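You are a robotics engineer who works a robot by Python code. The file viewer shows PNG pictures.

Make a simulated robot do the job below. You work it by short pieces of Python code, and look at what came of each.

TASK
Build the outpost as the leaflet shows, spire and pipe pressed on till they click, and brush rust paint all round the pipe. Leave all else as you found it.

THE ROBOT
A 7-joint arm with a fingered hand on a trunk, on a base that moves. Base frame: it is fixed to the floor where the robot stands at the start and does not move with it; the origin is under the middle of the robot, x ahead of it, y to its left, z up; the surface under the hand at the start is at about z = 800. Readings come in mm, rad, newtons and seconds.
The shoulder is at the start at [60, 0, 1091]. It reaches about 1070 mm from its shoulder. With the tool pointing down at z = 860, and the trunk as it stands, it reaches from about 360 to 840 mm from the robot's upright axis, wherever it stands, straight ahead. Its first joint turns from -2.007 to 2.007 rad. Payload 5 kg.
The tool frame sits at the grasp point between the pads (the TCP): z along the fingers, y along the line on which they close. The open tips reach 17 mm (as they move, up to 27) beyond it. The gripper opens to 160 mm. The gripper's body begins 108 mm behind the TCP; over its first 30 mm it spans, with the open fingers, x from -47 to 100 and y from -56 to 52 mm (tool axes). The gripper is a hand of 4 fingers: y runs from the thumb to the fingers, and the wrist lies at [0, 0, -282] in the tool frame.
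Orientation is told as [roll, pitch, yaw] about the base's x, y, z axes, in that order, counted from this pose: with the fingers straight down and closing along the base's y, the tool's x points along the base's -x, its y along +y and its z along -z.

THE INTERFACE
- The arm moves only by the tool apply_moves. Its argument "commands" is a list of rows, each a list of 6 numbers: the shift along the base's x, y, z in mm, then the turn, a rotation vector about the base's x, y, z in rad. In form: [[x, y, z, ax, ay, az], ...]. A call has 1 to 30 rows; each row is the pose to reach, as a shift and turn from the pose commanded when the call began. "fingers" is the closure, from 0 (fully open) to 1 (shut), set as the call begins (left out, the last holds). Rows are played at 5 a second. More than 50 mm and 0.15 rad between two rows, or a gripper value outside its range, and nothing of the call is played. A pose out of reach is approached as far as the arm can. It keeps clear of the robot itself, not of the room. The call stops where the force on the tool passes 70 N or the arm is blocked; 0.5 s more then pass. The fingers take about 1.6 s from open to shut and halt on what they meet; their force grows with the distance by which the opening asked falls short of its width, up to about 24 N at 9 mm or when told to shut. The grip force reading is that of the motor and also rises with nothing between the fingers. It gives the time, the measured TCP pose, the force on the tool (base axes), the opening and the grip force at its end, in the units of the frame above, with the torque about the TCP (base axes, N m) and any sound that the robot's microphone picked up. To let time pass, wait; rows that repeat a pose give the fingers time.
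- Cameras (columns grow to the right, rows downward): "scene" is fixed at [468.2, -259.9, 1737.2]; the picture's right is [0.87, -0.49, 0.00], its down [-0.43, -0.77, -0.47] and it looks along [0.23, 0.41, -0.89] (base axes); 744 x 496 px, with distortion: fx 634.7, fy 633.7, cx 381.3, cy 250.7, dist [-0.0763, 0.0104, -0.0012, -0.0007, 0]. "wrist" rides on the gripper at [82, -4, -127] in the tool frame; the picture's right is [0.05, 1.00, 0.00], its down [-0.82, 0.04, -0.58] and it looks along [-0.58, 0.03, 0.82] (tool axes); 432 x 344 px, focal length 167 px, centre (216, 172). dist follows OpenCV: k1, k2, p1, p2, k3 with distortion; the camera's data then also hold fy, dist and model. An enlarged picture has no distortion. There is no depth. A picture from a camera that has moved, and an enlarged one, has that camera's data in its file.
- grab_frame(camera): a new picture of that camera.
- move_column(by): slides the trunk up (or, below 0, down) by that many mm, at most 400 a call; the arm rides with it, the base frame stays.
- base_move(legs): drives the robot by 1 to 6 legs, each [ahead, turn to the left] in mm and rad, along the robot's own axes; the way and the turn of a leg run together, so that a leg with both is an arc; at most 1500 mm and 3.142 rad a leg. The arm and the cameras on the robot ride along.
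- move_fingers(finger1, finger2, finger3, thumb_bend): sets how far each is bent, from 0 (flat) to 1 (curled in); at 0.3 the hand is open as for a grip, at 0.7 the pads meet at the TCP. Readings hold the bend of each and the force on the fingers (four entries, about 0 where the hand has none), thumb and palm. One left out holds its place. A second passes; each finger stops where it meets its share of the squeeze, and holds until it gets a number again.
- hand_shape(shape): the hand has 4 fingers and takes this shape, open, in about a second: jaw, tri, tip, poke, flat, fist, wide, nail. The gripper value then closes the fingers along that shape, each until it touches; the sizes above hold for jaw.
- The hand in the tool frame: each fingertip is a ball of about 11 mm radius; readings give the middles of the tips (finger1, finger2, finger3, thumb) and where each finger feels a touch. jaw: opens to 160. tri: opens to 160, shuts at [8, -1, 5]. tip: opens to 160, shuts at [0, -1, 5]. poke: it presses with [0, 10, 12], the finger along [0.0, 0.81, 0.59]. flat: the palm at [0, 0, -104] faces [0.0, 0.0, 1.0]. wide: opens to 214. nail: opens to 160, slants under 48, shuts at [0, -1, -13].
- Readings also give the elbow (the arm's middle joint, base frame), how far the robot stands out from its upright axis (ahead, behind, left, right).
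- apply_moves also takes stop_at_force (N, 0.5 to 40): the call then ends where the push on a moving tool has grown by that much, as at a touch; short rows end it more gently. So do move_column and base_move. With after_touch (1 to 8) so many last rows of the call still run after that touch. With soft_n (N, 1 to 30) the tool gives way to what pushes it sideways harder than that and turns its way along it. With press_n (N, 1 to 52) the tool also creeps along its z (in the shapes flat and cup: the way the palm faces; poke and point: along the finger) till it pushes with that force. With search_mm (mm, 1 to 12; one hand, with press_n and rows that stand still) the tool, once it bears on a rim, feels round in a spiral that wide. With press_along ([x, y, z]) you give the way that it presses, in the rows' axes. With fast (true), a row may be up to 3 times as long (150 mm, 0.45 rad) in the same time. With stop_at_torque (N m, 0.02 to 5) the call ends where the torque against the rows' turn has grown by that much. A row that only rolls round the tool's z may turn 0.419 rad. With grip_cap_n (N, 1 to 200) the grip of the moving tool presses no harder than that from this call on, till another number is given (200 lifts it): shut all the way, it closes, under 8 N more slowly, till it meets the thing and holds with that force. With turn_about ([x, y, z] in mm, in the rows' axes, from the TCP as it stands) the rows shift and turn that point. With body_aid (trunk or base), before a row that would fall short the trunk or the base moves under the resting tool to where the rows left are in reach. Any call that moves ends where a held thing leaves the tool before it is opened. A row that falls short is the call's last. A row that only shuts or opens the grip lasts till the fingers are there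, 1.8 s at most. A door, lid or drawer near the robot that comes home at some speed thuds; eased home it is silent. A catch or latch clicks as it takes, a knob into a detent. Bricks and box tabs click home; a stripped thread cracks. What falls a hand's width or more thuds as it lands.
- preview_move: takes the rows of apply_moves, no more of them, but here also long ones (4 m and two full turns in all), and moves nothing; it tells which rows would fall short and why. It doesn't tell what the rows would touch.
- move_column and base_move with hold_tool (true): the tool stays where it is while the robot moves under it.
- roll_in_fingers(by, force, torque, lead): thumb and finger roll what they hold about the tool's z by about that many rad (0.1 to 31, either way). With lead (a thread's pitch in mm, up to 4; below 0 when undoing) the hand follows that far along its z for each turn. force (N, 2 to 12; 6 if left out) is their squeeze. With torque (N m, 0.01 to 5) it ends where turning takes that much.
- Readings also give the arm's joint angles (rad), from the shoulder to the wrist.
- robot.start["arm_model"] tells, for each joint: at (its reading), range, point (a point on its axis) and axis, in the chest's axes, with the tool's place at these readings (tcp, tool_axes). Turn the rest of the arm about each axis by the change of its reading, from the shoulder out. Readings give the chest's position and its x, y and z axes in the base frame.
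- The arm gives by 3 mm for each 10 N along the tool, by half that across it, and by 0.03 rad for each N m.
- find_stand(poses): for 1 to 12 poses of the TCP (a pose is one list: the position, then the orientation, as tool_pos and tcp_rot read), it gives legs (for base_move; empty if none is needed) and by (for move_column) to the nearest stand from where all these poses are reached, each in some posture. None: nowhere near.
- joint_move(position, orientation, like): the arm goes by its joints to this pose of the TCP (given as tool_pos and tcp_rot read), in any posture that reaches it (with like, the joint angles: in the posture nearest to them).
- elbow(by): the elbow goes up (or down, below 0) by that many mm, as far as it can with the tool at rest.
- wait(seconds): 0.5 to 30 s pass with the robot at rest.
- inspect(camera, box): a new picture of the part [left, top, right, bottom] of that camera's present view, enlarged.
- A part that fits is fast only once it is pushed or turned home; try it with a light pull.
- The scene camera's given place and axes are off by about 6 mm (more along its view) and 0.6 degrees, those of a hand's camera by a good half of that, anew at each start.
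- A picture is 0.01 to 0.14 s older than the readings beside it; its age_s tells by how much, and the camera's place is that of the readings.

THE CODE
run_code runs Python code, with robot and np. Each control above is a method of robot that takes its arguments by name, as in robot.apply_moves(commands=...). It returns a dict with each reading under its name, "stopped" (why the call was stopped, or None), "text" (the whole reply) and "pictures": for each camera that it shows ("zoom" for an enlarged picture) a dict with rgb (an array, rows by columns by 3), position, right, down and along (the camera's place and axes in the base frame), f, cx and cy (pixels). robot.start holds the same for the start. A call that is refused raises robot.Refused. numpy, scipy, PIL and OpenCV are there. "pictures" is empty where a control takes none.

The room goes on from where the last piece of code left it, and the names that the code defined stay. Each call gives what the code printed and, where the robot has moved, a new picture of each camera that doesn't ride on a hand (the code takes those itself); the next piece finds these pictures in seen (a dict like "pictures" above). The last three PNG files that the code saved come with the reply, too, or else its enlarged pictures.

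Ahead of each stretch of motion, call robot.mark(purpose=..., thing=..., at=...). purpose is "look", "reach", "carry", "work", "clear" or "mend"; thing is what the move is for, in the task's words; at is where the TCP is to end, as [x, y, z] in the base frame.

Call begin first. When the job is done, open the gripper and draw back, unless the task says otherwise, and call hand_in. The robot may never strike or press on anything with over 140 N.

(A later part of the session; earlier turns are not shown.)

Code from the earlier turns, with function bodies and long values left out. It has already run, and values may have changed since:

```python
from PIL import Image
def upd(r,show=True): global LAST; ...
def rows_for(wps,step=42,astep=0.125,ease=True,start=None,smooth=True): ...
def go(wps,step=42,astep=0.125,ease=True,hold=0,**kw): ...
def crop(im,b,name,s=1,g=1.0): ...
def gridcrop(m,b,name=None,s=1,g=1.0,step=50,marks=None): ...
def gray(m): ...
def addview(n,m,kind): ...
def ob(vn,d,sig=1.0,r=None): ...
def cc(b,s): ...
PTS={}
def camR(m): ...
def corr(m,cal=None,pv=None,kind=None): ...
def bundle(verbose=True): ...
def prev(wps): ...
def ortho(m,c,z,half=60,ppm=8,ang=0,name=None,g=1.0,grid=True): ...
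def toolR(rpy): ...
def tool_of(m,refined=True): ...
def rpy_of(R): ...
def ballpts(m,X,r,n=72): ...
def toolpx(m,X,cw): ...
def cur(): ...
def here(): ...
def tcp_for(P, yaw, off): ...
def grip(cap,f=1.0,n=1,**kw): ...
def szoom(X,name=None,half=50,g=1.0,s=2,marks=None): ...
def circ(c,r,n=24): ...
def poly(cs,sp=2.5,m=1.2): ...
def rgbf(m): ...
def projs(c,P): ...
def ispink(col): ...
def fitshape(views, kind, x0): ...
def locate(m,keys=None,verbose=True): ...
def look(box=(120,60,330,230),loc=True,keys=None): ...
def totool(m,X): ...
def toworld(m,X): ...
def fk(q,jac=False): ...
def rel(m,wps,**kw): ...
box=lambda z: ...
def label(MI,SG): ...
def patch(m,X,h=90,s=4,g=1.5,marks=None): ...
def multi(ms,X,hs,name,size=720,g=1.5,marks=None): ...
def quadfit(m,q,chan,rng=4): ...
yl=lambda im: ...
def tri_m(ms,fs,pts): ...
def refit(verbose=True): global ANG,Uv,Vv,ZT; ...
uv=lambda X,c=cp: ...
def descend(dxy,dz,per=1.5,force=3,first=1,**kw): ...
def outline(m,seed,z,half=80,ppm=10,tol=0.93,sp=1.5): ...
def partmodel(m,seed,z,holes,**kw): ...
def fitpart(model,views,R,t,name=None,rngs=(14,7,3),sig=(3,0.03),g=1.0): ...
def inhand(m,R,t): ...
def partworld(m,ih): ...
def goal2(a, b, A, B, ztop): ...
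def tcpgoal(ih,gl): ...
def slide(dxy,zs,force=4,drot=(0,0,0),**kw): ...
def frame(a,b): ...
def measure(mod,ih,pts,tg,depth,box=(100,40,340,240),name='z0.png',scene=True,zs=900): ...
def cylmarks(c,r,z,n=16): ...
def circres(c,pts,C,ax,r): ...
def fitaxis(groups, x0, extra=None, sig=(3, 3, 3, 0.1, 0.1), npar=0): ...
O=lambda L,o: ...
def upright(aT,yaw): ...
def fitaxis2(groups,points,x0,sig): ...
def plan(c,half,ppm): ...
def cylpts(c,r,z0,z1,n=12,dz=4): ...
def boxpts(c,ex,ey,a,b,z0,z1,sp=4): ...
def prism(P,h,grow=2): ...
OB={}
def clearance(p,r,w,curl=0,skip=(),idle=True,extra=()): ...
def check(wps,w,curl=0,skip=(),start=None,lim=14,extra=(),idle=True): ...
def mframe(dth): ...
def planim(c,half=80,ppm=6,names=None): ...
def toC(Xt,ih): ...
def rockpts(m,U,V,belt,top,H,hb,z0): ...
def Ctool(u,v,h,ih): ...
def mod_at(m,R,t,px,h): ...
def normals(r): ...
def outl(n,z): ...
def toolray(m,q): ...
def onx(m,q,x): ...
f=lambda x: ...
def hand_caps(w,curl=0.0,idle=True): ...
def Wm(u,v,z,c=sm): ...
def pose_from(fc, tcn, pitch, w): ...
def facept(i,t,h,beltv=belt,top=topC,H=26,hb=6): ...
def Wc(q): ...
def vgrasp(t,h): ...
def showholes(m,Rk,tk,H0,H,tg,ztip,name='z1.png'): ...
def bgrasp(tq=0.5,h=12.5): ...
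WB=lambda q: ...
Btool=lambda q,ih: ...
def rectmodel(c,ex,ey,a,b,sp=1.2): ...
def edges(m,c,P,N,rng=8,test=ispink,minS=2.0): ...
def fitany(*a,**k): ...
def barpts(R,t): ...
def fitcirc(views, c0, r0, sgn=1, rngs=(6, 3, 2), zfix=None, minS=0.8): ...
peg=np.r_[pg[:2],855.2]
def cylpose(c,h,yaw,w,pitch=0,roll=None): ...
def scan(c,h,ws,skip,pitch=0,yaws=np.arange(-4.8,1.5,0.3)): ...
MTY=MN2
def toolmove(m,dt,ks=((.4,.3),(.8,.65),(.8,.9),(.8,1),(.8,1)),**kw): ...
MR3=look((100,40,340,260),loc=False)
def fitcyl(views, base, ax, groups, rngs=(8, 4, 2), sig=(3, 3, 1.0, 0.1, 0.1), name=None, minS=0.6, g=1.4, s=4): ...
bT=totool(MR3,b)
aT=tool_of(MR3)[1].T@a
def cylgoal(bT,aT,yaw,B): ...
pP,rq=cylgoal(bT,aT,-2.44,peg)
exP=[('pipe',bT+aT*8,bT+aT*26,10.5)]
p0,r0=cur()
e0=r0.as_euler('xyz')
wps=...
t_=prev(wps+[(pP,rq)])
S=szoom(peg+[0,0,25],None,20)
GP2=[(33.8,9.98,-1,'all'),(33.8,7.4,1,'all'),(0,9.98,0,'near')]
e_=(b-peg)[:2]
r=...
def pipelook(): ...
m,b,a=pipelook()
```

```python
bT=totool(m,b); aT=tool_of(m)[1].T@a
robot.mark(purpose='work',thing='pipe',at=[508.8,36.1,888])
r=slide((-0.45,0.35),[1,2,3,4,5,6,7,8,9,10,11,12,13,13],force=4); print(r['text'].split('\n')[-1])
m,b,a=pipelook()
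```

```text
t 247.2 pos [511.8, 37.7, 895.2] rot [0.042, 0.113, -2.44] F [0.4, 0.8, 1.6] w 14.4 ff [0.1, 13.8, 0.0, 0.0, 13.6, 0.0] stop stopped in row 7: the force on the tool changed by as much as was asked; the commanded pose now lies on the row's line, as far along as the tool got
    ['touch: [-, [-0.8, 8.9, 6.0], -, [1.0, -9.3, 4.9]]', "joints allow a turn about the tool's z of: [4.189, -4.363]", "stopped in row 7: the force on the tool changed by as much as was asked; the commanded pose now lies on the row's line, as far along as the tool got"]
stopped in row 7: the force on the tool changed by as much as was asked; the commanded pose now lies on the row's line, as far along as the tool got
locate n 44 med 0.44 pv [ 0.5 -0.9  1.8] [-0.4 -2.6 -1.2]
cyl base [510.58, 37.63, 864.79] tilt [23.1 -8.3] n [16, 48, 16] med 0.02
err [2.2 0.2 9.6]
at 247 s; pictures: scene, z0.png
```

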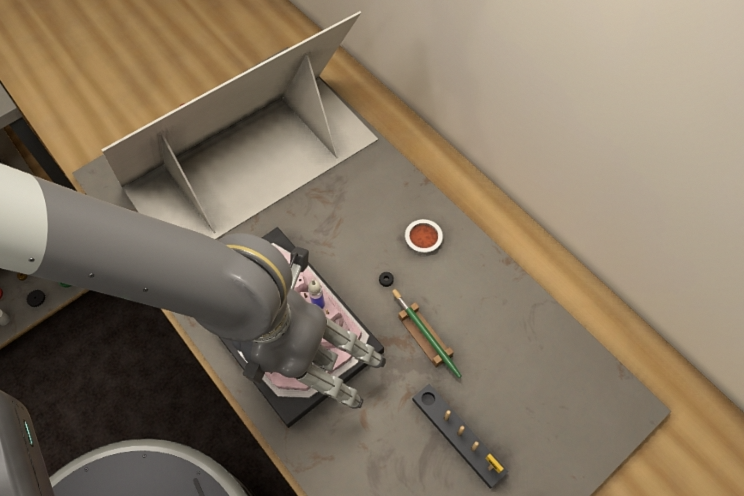

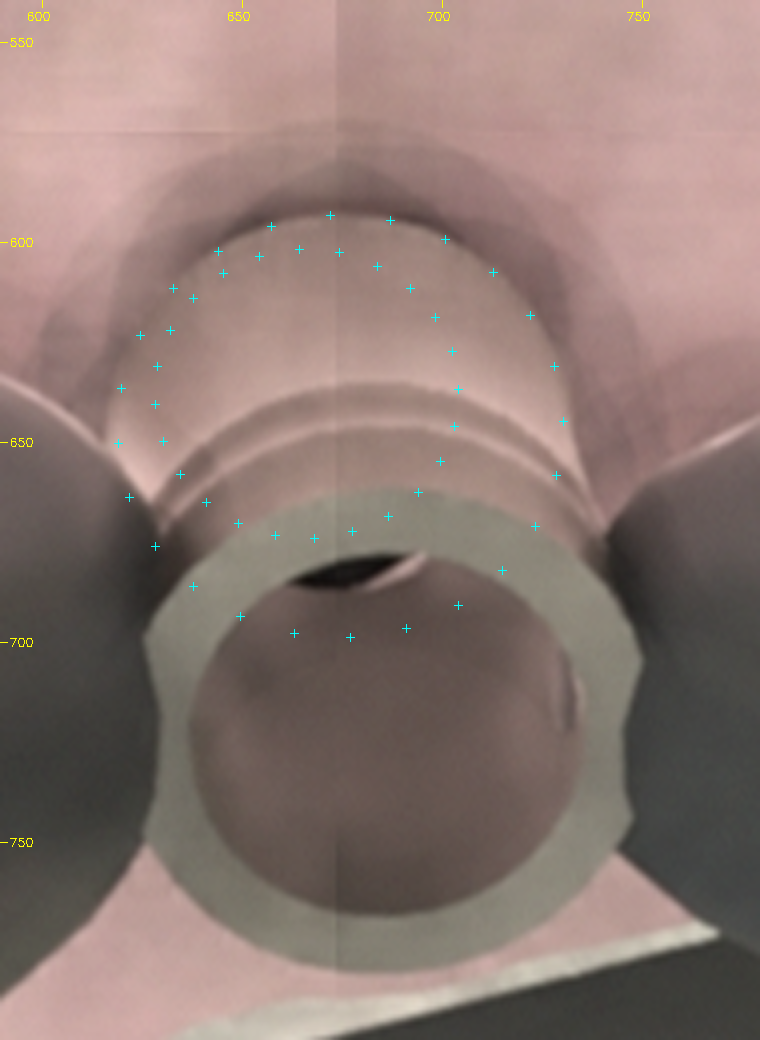

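```python
r=upd(robot.apply_moves(commands=[[-0.7,-0.05,0.1,0,0,0],[-1.3,-0.1,0.1,0,0,0],[-1.7,-0.1,0.1,0,0,0],[-1.7,-0.1,0.1,0,0,0]],stop_at_force=5))
m,b,a=pipelook()
```

```text
t 248.1 pos [510.0, 38.0, 896.9] rot [0.042, 0.113, -2.44] F [-0.3, -0.4, -0.4] w 14.3 ff [0.1, 13.7, 0.1, 0.0, 13.5, 0.0] stop None
    ['touch: [-, [-0.5, 9.3, 6.0], -, [0.9, -10.0, 4.3]]', "joints allow a turn about the tool's z of: [4.189, -3.665]"]
locate n 43 med 0.49 pv [ 0.2 -1.3  1.7] [ 0.  -0.5  2.7]
cyl base [509.29, 37.31, 864.6] tilt [17.3 -6.6] n [16, 47, 17] med 0.03
err [ 0.9 -0.1  9.4]
at 248 s; pictures: scene, z0.png
```

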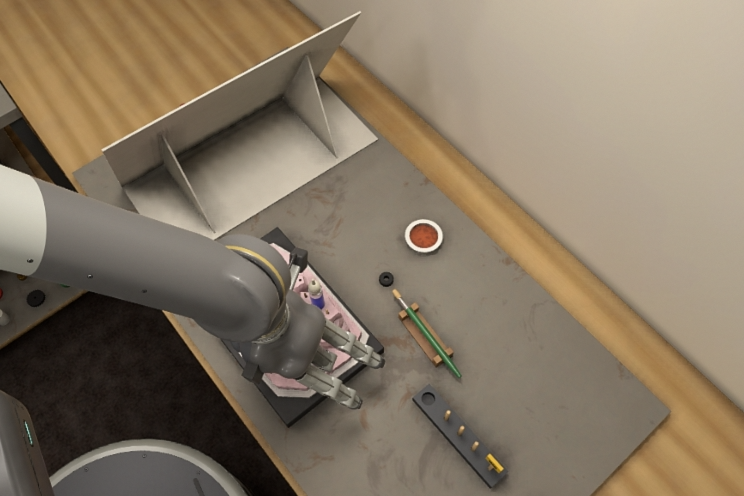

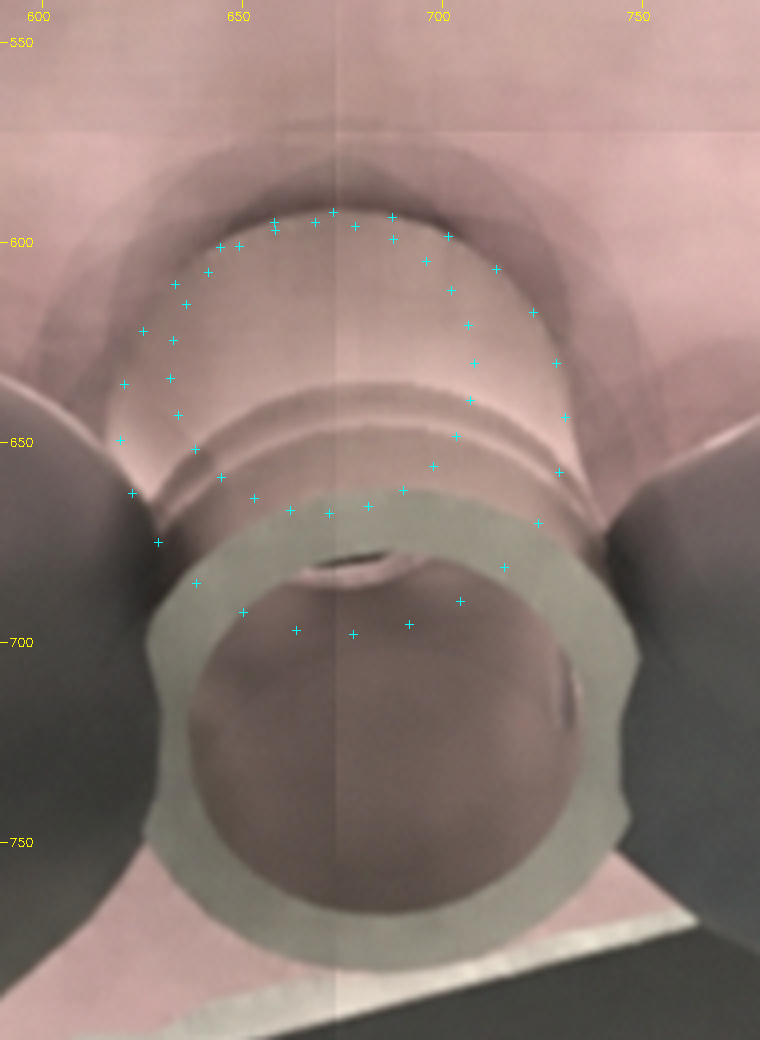

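```python
rows=[[-0.6,0.3,-0.3,0,0,0],[-0.9,0.3,-0.9,0,0,0]]+[[-1.0,0.3,-z,0,0,0] for z in(1.6,2.4,3.2,4.2,5.2,6.2,7.2,8.2,9,9)]
r=upd(robot.apply_moves(commands=rows,stop_at_force=5))
m,b,a=pipelook()
```

```text
t 250.7 pos [507.7, 37.2, 888.4] rot [0.044, 0.116, -2.437] F [2.7, -0.7, 2.6] w 14.3 ff [0.0, 14.6, 0.0, 0.1, 12.5, 0.0] stop None
    ['touch: [-, [-0.5, 8.5, 5.6], -, [1.1, -9.3, 3.6]]', "joints allow a turn about the tool's z of: [4.189, -4.538]"]
locate n 42 med 0.52 pv [-0.2 -1.4  0. ] [-0.1  0.  -0.9]
cyl base [507.33, 36.54, 855.79] tilt [-23.3  -6.3] n [17, 48, 16] med 0.04
err [-1.1 -0.9  0.6]
at 251 s; pictures: scene, z0.png
```

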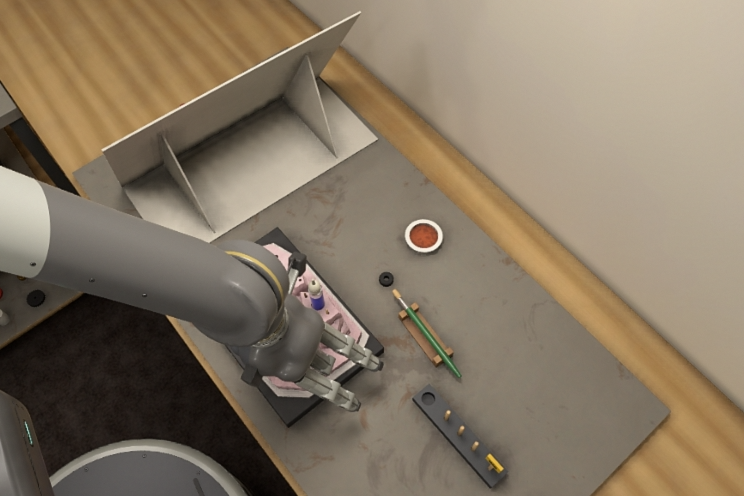

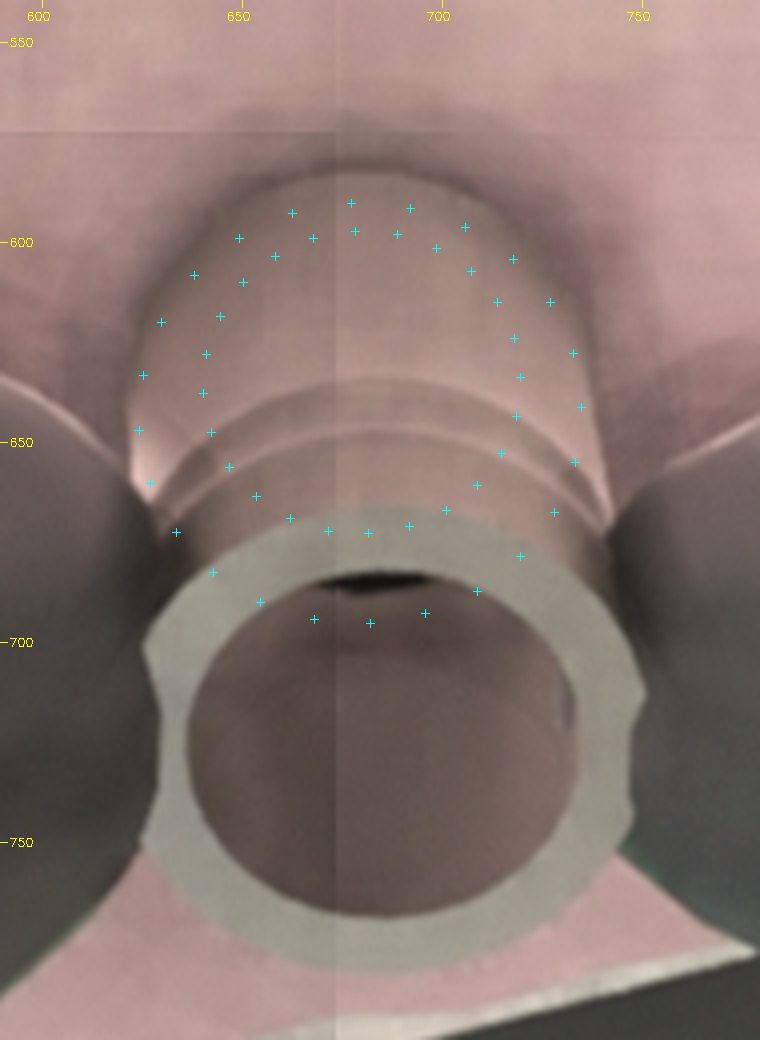

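```python
rows=[[0.6,0.3,0,0,0,0],[1.0,0.5,-0.5,0,0,0]]+[[1.0,0.5,-z,0,0,0] for z in(1.2,2,3,4,5,6,7,8,9,10,10)]
r=upd(robot.apply_moves(commands=rows,stop_at_force=17)); print(r['text'])
m=look((100,40,340,240)); gridcrop(m,[590,540,780,800],'z0.png',4,1.2,marks=projs(corr(m),np.array(cylmarks(peg,9.98,855.2,24)+cylmarks(peg,9.98,889,24))));
```

```text
t 253.4 pos [509.6, 38.7, 886.8] rot [0.041, 0.115, -2.439] F [-1.2, -1.0, 4.9] w 15.1 ff [0.0, 14.7, 0.0, 0.0, 14.5, 0.1] stop stopped in row 11: the force on the tool changed by as much as was asked; the commanded pose now lies on the row's line, as far along as the tool got
    ['touch: [-, [-0.3, 9.3, 5.6], -, [0.7, -10.4, 4.4]]', "joints allow a turn about the tool's z of: [4.014, -4.538]", 'heard: snap', "stopped in row 11: the force on the tool changed by as much as was asked; the commanded pose now lies on the row's line, as far along as the tool got"]
clock: 253.4
tool_pos: [509.6, 38.7, 886.8]
tcp_rot: [0.041, 0.115, -2.439]
force: [-1.2, -1.0, 4.9]
torque: [0.01, 0.01, 0.05]
width: 15.1
grip_force: 13.7
shape: tip
bend: [0.17, 0.67, 0.27, 0.66]
finger forces: [0.0, 14.7, 0.0, 0.0, 14.5, 0.1]
fingertips: [[29.8, 105.2, 1.6], [0.0, 17.9, 5.7], [-30.1, 94.5, 4.5], [0.2, -19.6, 4.1]]
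touch: [-, [-0.3, 9.3, 5.6], -, [0.7, -10.4, 4.4]]
joint angles: [-0.934, 0.457, -0.993, 2.204, 0.501, 0.789, 0.119]
elbow: [204.1, 131.9, 1428.0]
joints allow a turn about the tool's z of: [4.014, -4.538]
trunk travel left (down, up): [-700.0, 290.0]
robot x, y, heading: [1.4, 0.4, -0.002]
stands out: [615.0, 302.0, 345.0, 345.0]
chest position: [1.8, 0.3, 1090.3]
chest axes: [[1.0, 0.0005, 0.0001], [-0.0005, 1.0, -0.0001], [-0.0001, 0.0001, 1.0]]
heard: snap
stopped in row 11: the force on the tool changed by as much as was asked; the commanded pose now lies on the row's line, as far along as the tool got
locate n 43 med 0.49 pv [ 0.6  0.3 -0.3] [ 1.2 -1.3 -0.5]
at 253 s; pictures: scene, z0.png
```

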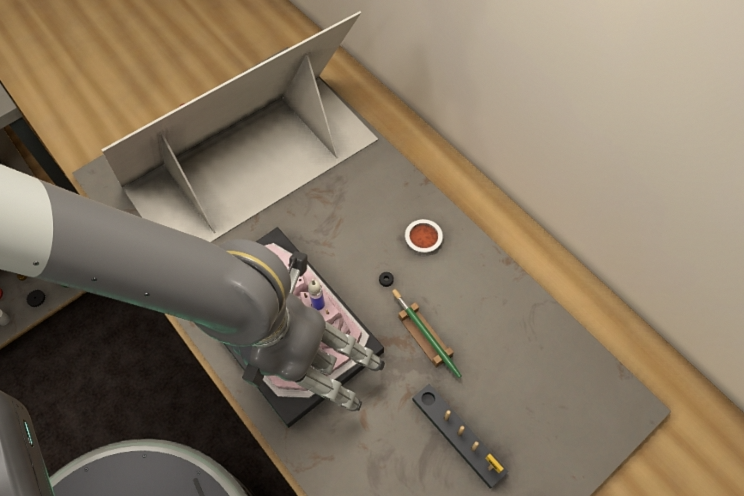

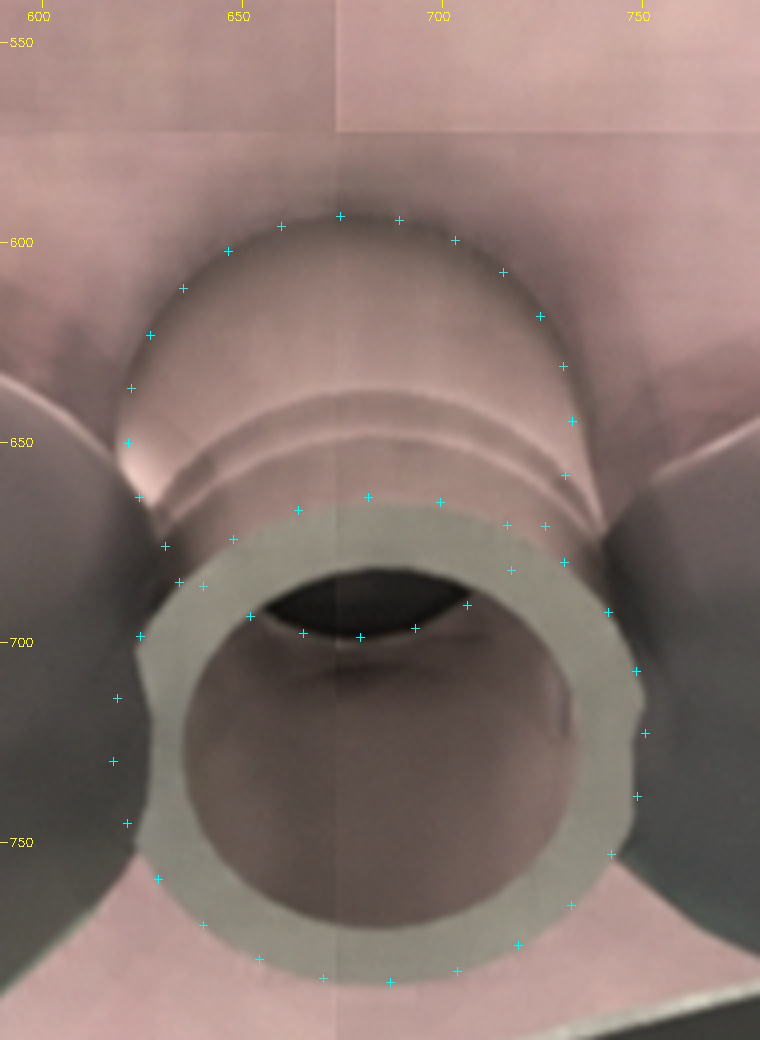

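```python
r=upd(robot.apply_moves(commands=[[-0.3,-0.3,z,0,0,0] for z in(1.5,2.8,3.8,3.8,3.8)])); print(r.get('mean force'))
m=look((100,40,340,240)); gridcrop(m,[590,540,780,800],'z0.png',4,1.2,marks=projs(corr(m),np.array(cylmarks(peg,9.98,855.2,24)+cylmarks(peg,9.98,889,24))));
```

```text
t 254.5 pos [509.2, 37.7, 888.3] rot [0.041, 0.113, -2.439] F [-0.3, -0.2, -5.0] w 14.7 ff [0.0, 13.0, 0.1, 0.0, 12.5, 0.1] stop None
    ['mean force: [-0.6, -0.88, -4.99]', 'touch: [-, [-1.3, 8.8, 5.6], -, [0.6, -11.3, 4.8]]', "joints allow a turn about the tool's z of: [4.189, -4.363]"]
[-0.6, -0.88, -4.99]
locate n 43 med 0.5 pv [-0.  -0.4  0.6] [ 0.  -0.1  4. ]
at 255 s; pictures: scene, z0.png
```

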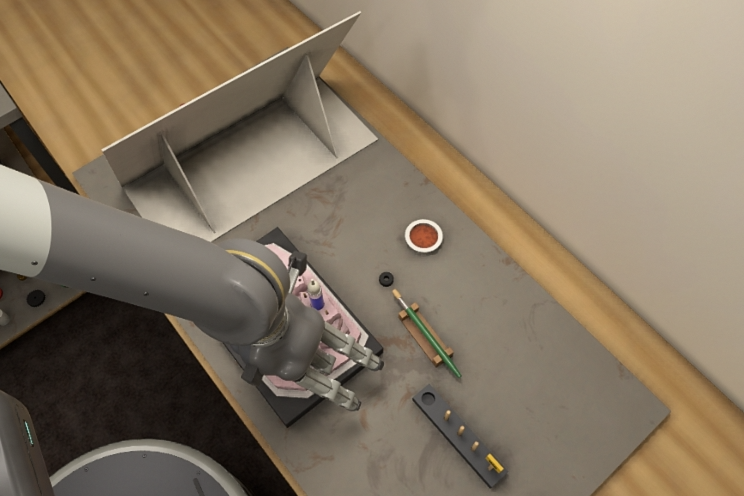

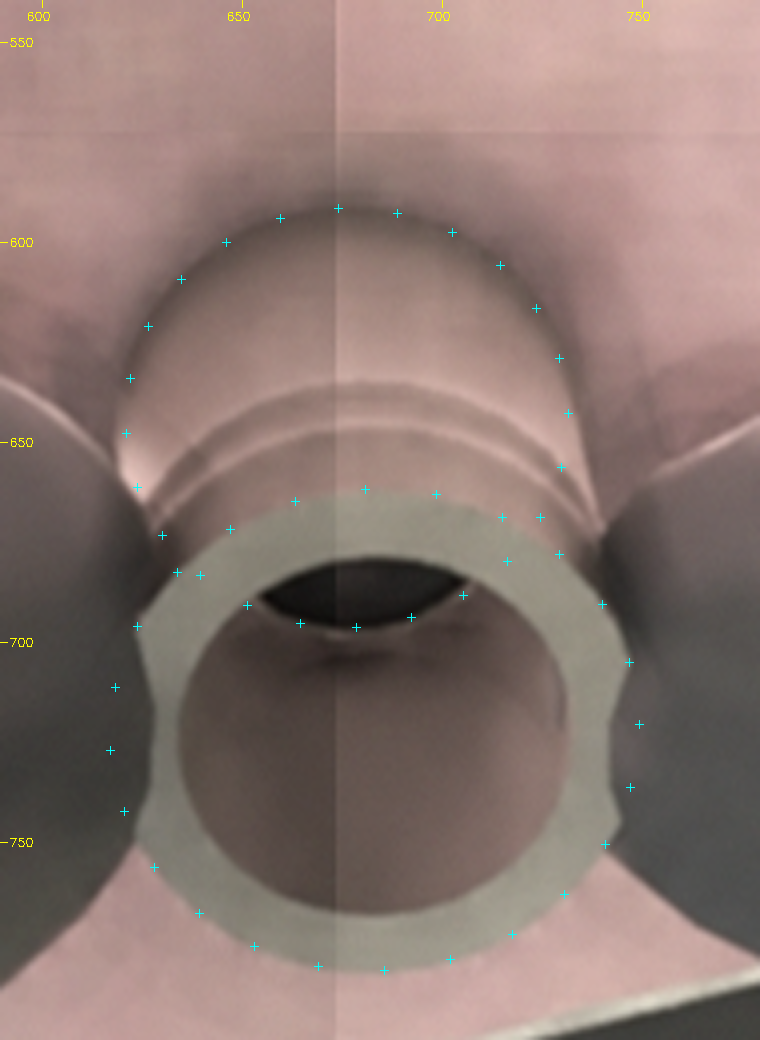

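```python
OB['pipe']=cylpts(peg,10,855.2,889); OB.pop('peg')
p0,r0=cur(); rT=(0,0,-2.09)
wps=[(p0+[0,-2,28],r0),((560,-22,938),(0.03,0.1,-2.42)),((660,0,938),(0,0.03,-2.3)),((700,85,920),rT),((697,110,915),rT)]
check(wps,30,0,lim=22); print({n:(round(float(d),1),nm) for n,(d,nm) in clearance(np.array([697,110,915.]),rT,160,0).items() if d<40})
robot.mark(purpose='clear',thing='pipe',at=[509,36,916])
r=upd(robot.apply_moves(commands=[[0,0,-1.5,0,0,0],[0,0,-1.5,0,0,0]],fingers=1-29/160,grip_cap_n=200))
robot.mark(purpose='reach',thing='first tyre',at=[694,112,816])
r=go(wps,step=34,astep=0.1)
r=upd(robot.hand_shape(shape='nail')); print(r['fingertips'],r['bend'])
```

```text
clear: {'pipe': (4.2, 'thtip', [509, 37, 896]), 'rockC': (9.7, 'thtip', [509, 37, 896]), 'barrier': (10.8, 'thtip', [509, 37, 896]), 'base': (20.7, 'thnail', [509, 37, 896])}
{'rockB': (37.2, 'thtip')}
t 255.4 pos [508.6, 37.9, 888.1] rot [0.041, 0.115, -2.439] F [0.1, 0.7, 0.5] w 25.5 ff [0.0, 0.1, 0.0, 0.0, 0.0, 0.0] stop None
    ["joints allow a turn about the tool's z of: [4.189, -4.363]"]
t 258.2 pos [696.4, 111.1, 916.0] rot [0.0, 0.001, -2.087] F [0.4, 0.2, 0.2] w 28.2 ff [0.0, 0.0, 0.1, 0.0, 0.1, 0.0] stop None
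    ["joints allow a turn about the tool's z of: [4.189, -3.491]"]
t 259.1 pos [696.6, 111.5, 915.7] rot [0.0, 0.001, -2.087] F [0.2, 0.3, 0.0] w 159.5 ff [0.0, 0.1, 0.0, 0.0, 0.0, 0.0] stop None
[[30.2, 121.8, -12.7], [0.3, 89.2, 7.3], [-29.8, 125.3, -15.0], [-0.2, -89.5, 4.9]] [0.02, 0.31, 0.01, 0.31]
at 259 s; pictures: scene
```

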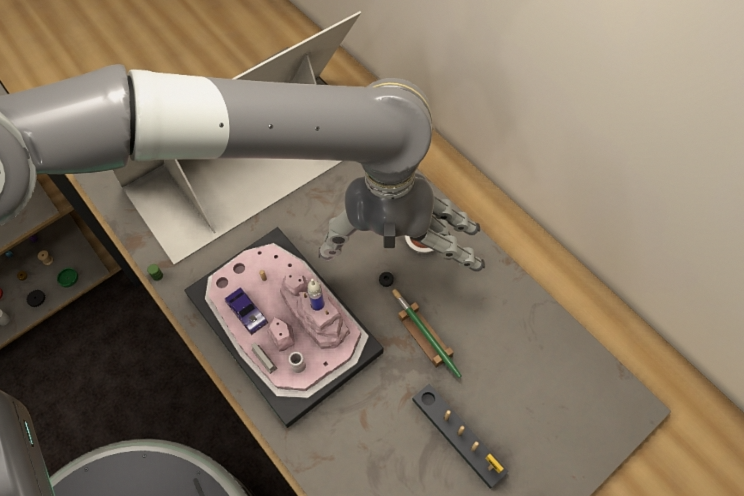

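```python
ST=szoom(PTS['tyre1'],None,14)
th_=fitcirc([ST,MTY],PTS['tyre1'],4.7,1); 
fs=multi([ST,MTY],PTS['tyre1'],[65,100],'z0.png',size=700,g=2.0,marks=cylmarks(th_,th_[3],th_[2])+cylmarks(th_,12,th_[2])+cylmarks(th_,12,813.3))
p0,r0=cur(); tgt=np.array([th_[0],th_[1],845.]); d=tgt-p0
rows=[[float(d[0]*k),float(d[1]*k),float(d[2]*k),0,0,0] for k in(0.03,0.1,0.22,0.4,0.6,0.78,0.92,1,1)]
r=upd(robot.apply_moves(commands=rows,fingers=1-35/160)); print(r['fingertips'],r['bend'])
MN2=look((60,40,380,280),loc=False); gridcrop(MN2,[0,200,1920,1440],'z1.png',0.8,1.4)
S=szoom(tgt+[0,0,10],'z2.png',48,1.3,1.7)
```

```text
circle [694.3, 112.01, 822.38, 4.53] n [48, 30] med 0.06
t 261.4 pos [697.8, 112.3, 841.2] rot [0.0, 0.001, -2.087] F [-0.4, 0.2, -0.6] w 45.0 ff [0.0, 0.0, 0.0, 0.0, 0.1, 0.0] stop None
    ["joints allow a turn about the tool's z of: [4.014, -3.665]"]
[[30.1, 121.8, -11.4], [-0.6, 28.5, -11.9], [-29.8, 125.3, -15.0], [-0.4, -32.5, -12.7]] [0.03, 0.66, 0.01, 0.94]
at 262 s; pictures: scene, z0.png, z1.png, z2.png
```

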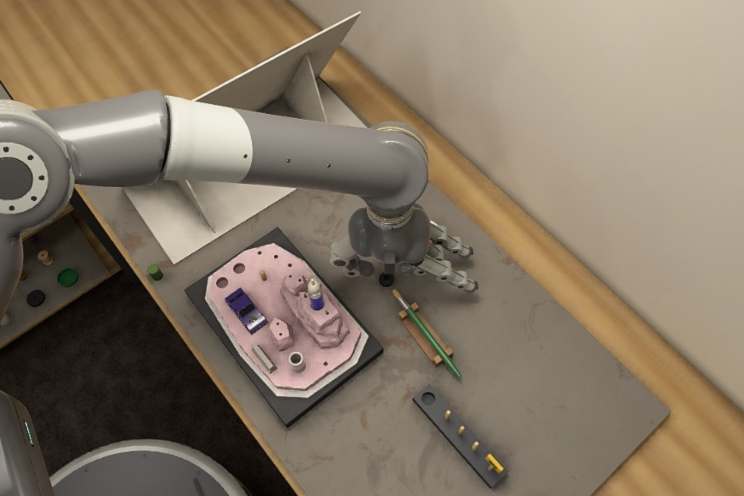

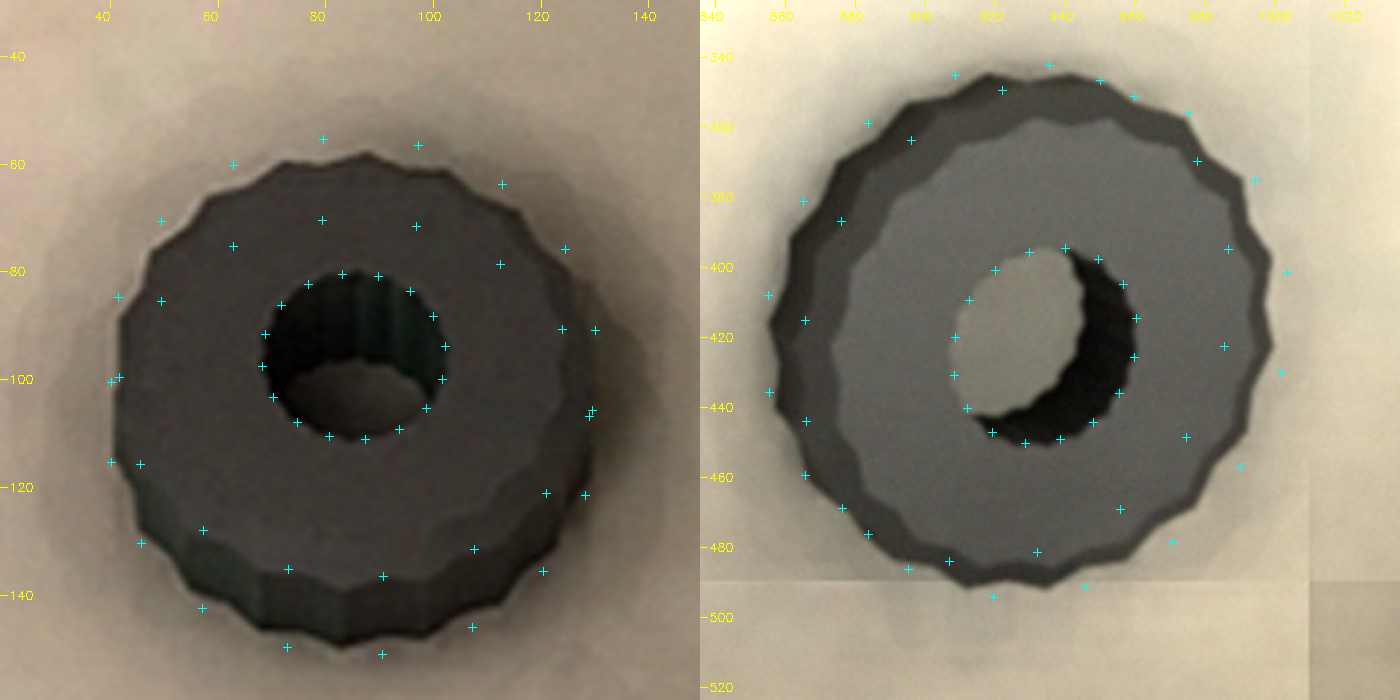

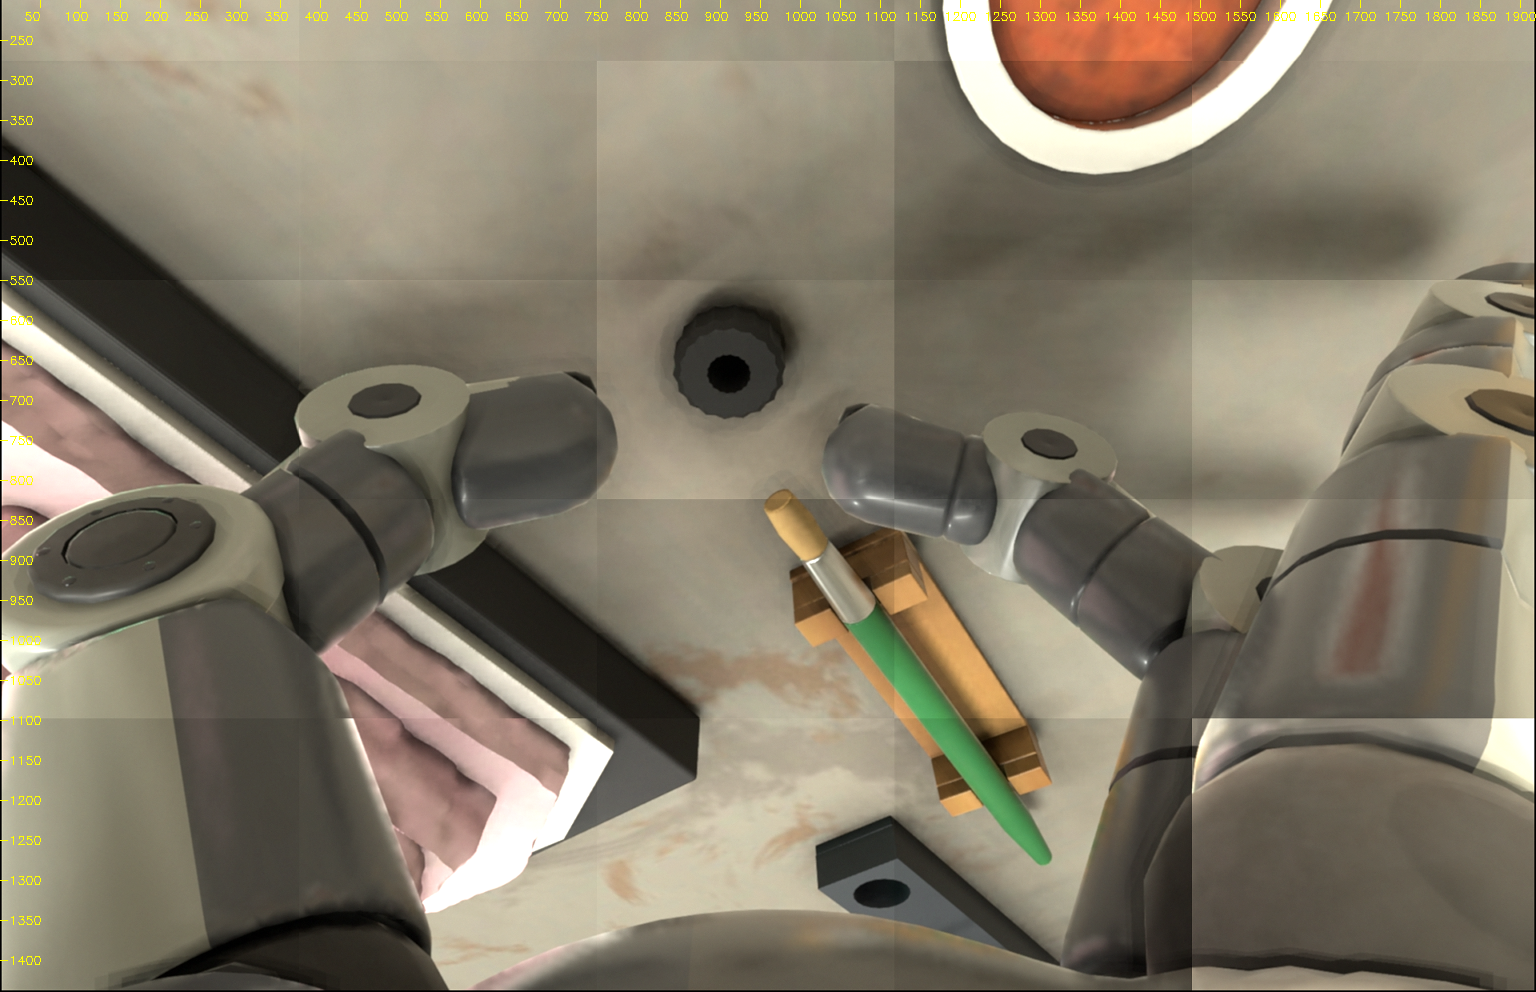

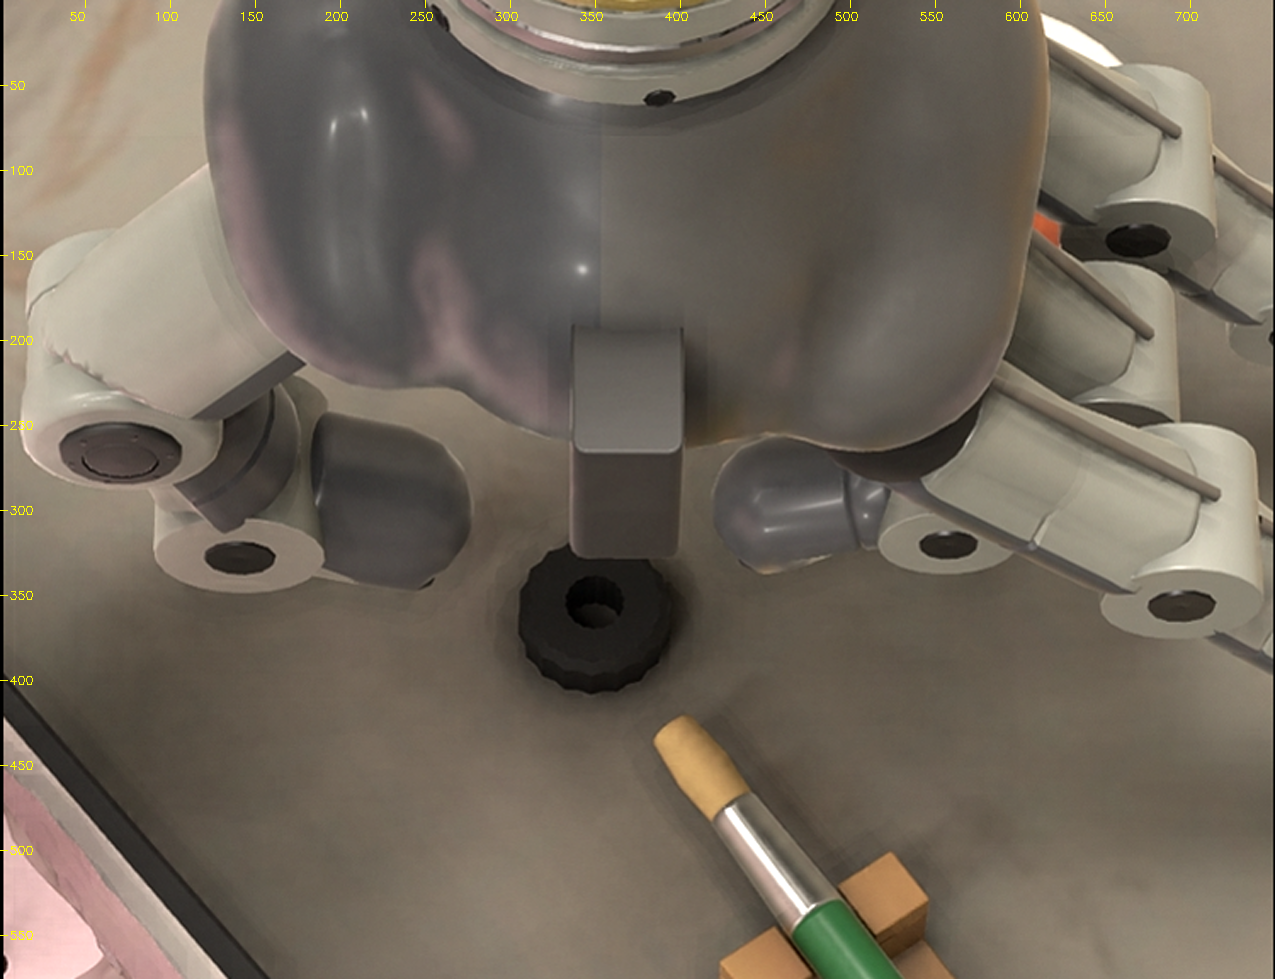

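```python
MBR1=MN2
x=fitcirc([MN2],th_[:3],4.55,1,rngs=(12,6,3),zfix=822.4,minS=0.4); print(totool(MN2,x[:3]))
p,Rt=tool_of(MN2); T=np.r_[x[:2],813.3]-Rt@np.array([-0.4,-1.5,0]); d=T-p; print(d)
r=upd(robot.apply_moves(commands=[[float(d[0]*k),float(d[1]*k),float(z),0,0,0] for k,z in((.4,-7),(.7,-15),(.7,d[2]+6),(.7,d[2]+4),(.7,d[2]+4))]))
MR=look((100,40,340,260),loc=False)
x=fitcirc([MR],x[:3],4.55,1,rngs=(12,6,3),zfix=822.4,minS=0.4); print(totool(MR,x[:3]),r['fingertips'])
gridcrop(MR,[300,450,1150,1000],'z1.png',1.4,1.6,marks=projs(corr(MR),np.array(cylmarks(x,x[3],x[2]))));
```

```text
circle [694.44, 112.28, 822.4, 4.46] n [48] med 0.04
[-0.9 -3.2 19.7]
[ -1.7   0.3 -28.8]
t 263.0 pos [695.1, 113.0, 817.4] rot [0.0, 0.001, -2.087] F [0.1, 0.0, 0.8] w 35.1 ff [0.0, 0.0, 0.1, 0.0, 0.0, 0.1] stop None
    ["joints allow a turn about the tool's z of: [3.84, -3.665]"]
circle [693.96, 111.35, 822.4, 4.52] n [48] med 0.04
[-0.7 -0.1 -4.1] [[30.1, 116.2, -6.9], [-0.6, 28.5, -11.9], [-30.4, 123.0, -12.9], [-0.2, -30.3, -12.8]]
at 263 s; pictures: scene, z1.png
```

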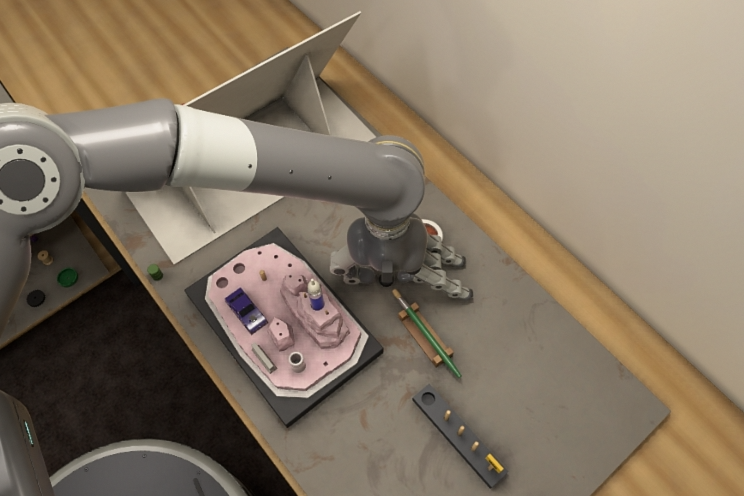

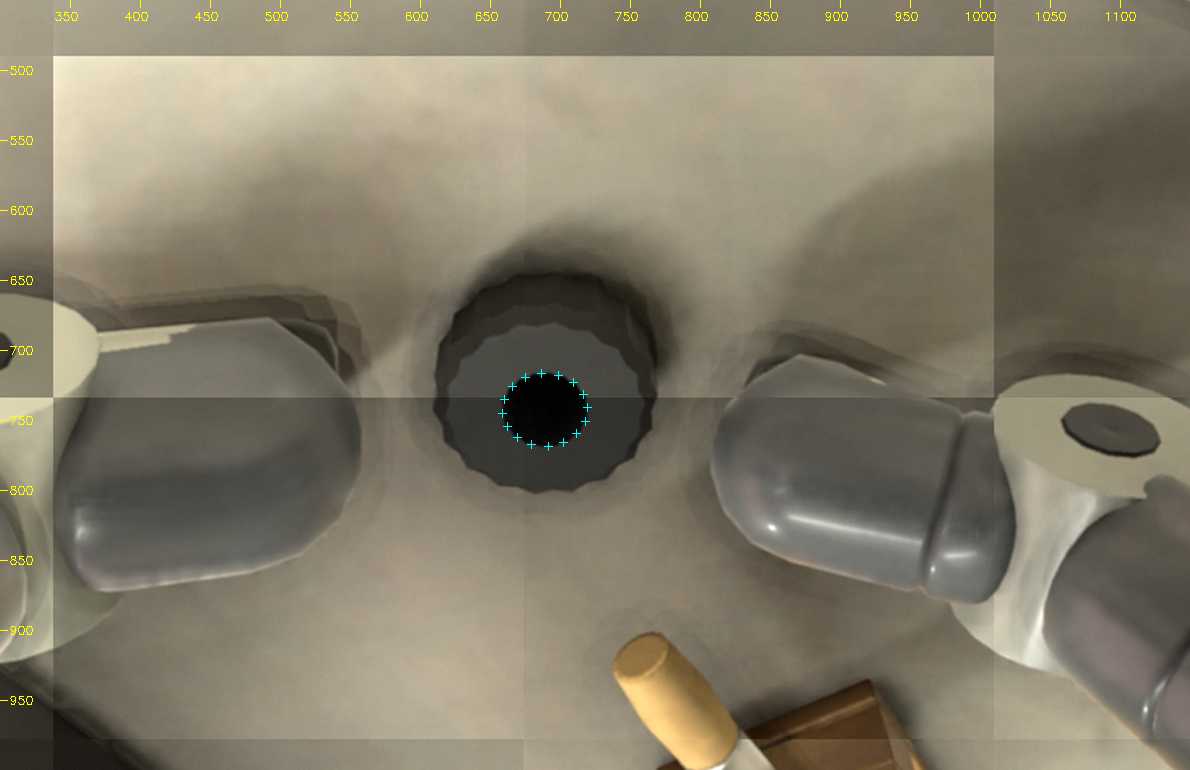

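```python
r=upd(robot.apply_moves(commands=[[0,0,0,0,0,0]]*4,press_n=3)); print(r['fingertips']); here();
```

```text
t 264.2 pos [695.8, 112.5, 812.1] rot [0.0, 0.001, -2.087] F [-0.8, 0.4, 0.0] w 35.1 ff [0.0, 0.1, 0.0, 0.0, 0.0, 0.0] stop None
    ['mean force: [0.18, 0.17, 0.17]', "joints allow a turn about the tool's z of: [3.84, -3.665]"]
[[29.5, 124.8, -14.9], [-0.6, 28.5, -11.9], [-30.4, 123.0, -12.9], [-0.2, -30.3, -12.8]]
here [694.4 112.5 813.3] [0.002, 0.0009, -2.0865]
at 264 s; pictures: scene
```

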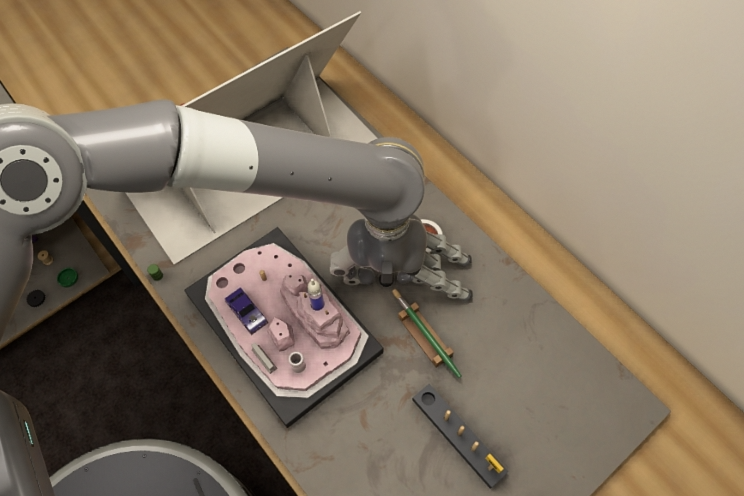

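```python
r=upd(robot.apply_moves(commands=[[0,0,0,0,0,0]]*7,press_n=3,fingers=1.0,grip_cap_n=6)); print(r['fingertips'],r['grip_force']); normals(r); here()
MR3=look((100,40,340,260),loc=False)
x=fitcirc([MR3],x[:3],4.55,1,rngs=(12,6,3),zfix=822.4,minS=0.4); print(totool(MR3,x[:3]))
gridcrop(MR3,[400,550,1000,950],'z1.png',2,1.8,marks=projs(corr(MR3),np.array(cylmarks(x,x[3],x[2]))));
```

```text
t 267.3 pos [697.0, 111.4, 817.0] rot [0.018, -0.001, -2.088] F [2.2, -0.6, 4.1] w 16.1 ff [2.4, 3.5, 2.1, 0.1, 3.5, 0.0] stop None
    ['mean force: [1.75, -1.06, 4.97]', 'touch: [[29.4, 107.9, 7.1], [-0.1, 8.9, -7.2], [-30.2, 107.2, 6.1], [-1.1, -13.6, -4.8]]', "joints allow a turn about the tool's z of: [3.84, -3.665]"]
[[29.4, 107.8, -1.8], [0.2, 16.7, -12.2], [-30.2, 107.6, -1.8], [-0.7, -23.5, -13.7]] 4.9
  tip 1 len 9.3 side -2 down 33
  tip 3 len 13.3 side -2 down 42
here [696.3 111.5 817.5] [0.0187, 0.0026, -2.0848]
circle [691.97, 110.47, 822.4, 4.55] n [48] med 0.11
[-3.1 -3.1 -5. ]
at 267 s; pictures: scene, z1.png
```

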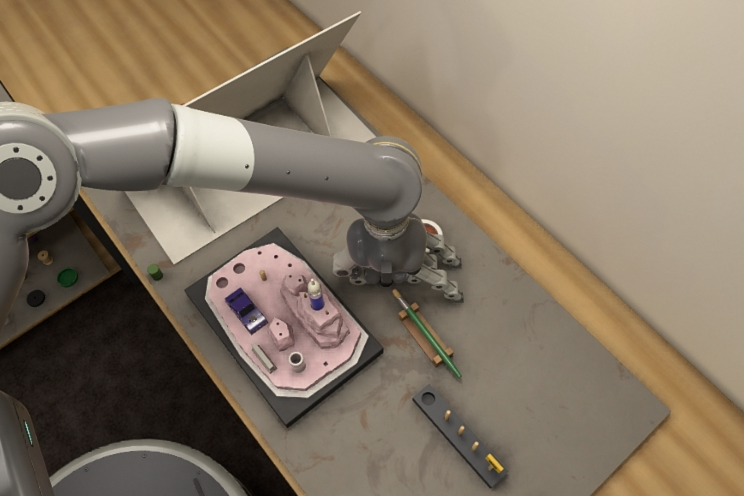

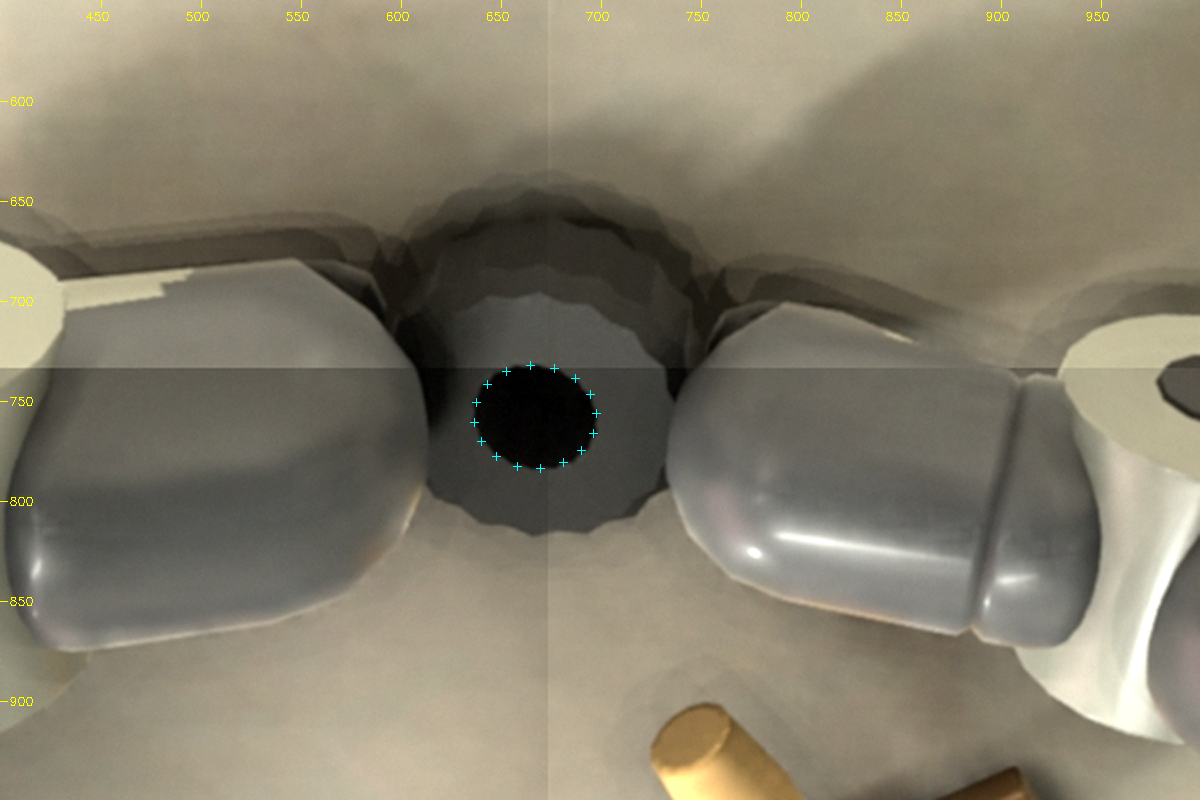

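```python
S=szoom(PTS['tyre1'],None,14)
Image.fromarray(np.hstack([gridcrop(MR,[590,620,790,830],None,4,2.6,step=20),gridcrop(MR3,[570,620,770,830],None,4,2.6,step=20)])).save('z0.png')
GT=[(9.1,4.55,1,'all')]
b0,a0=fitcyl([MR],np.r_[694,111.4,813.3],np.array([0,0,1.]),GT,rngs=(4,2),sig=(3,3,3,0.3,0.3),minS=0.3)
b,a=fitcyl([MR3],np.r_[694,111.4,817],np.array([0,0,1.]),GT,rngs=(10,4,2),sig=(3,3,2,0.3,0.3),minS=0.3,name='z1.png',g=2.5); print('tool',totool(MR3,b),tool_of(MR3)[1].T@a*1000)
gridcrop(S,[0,0,9999,9999],'z2.png',5,2);
```

```text
cyl base [693.87, 111.17, 812.81] tilt [ -5.8 -10.2] n [48] med 0.04
cyl base [693.49, 111.03, 814.93] tilt [-118.3   39.4] n [48] med 0.04
tool [-1.8 -2.2  2.5] [ -21.1 -102.8 -994.5]
at 267 s; pictures: z0.png, z1.png, z2.png
```

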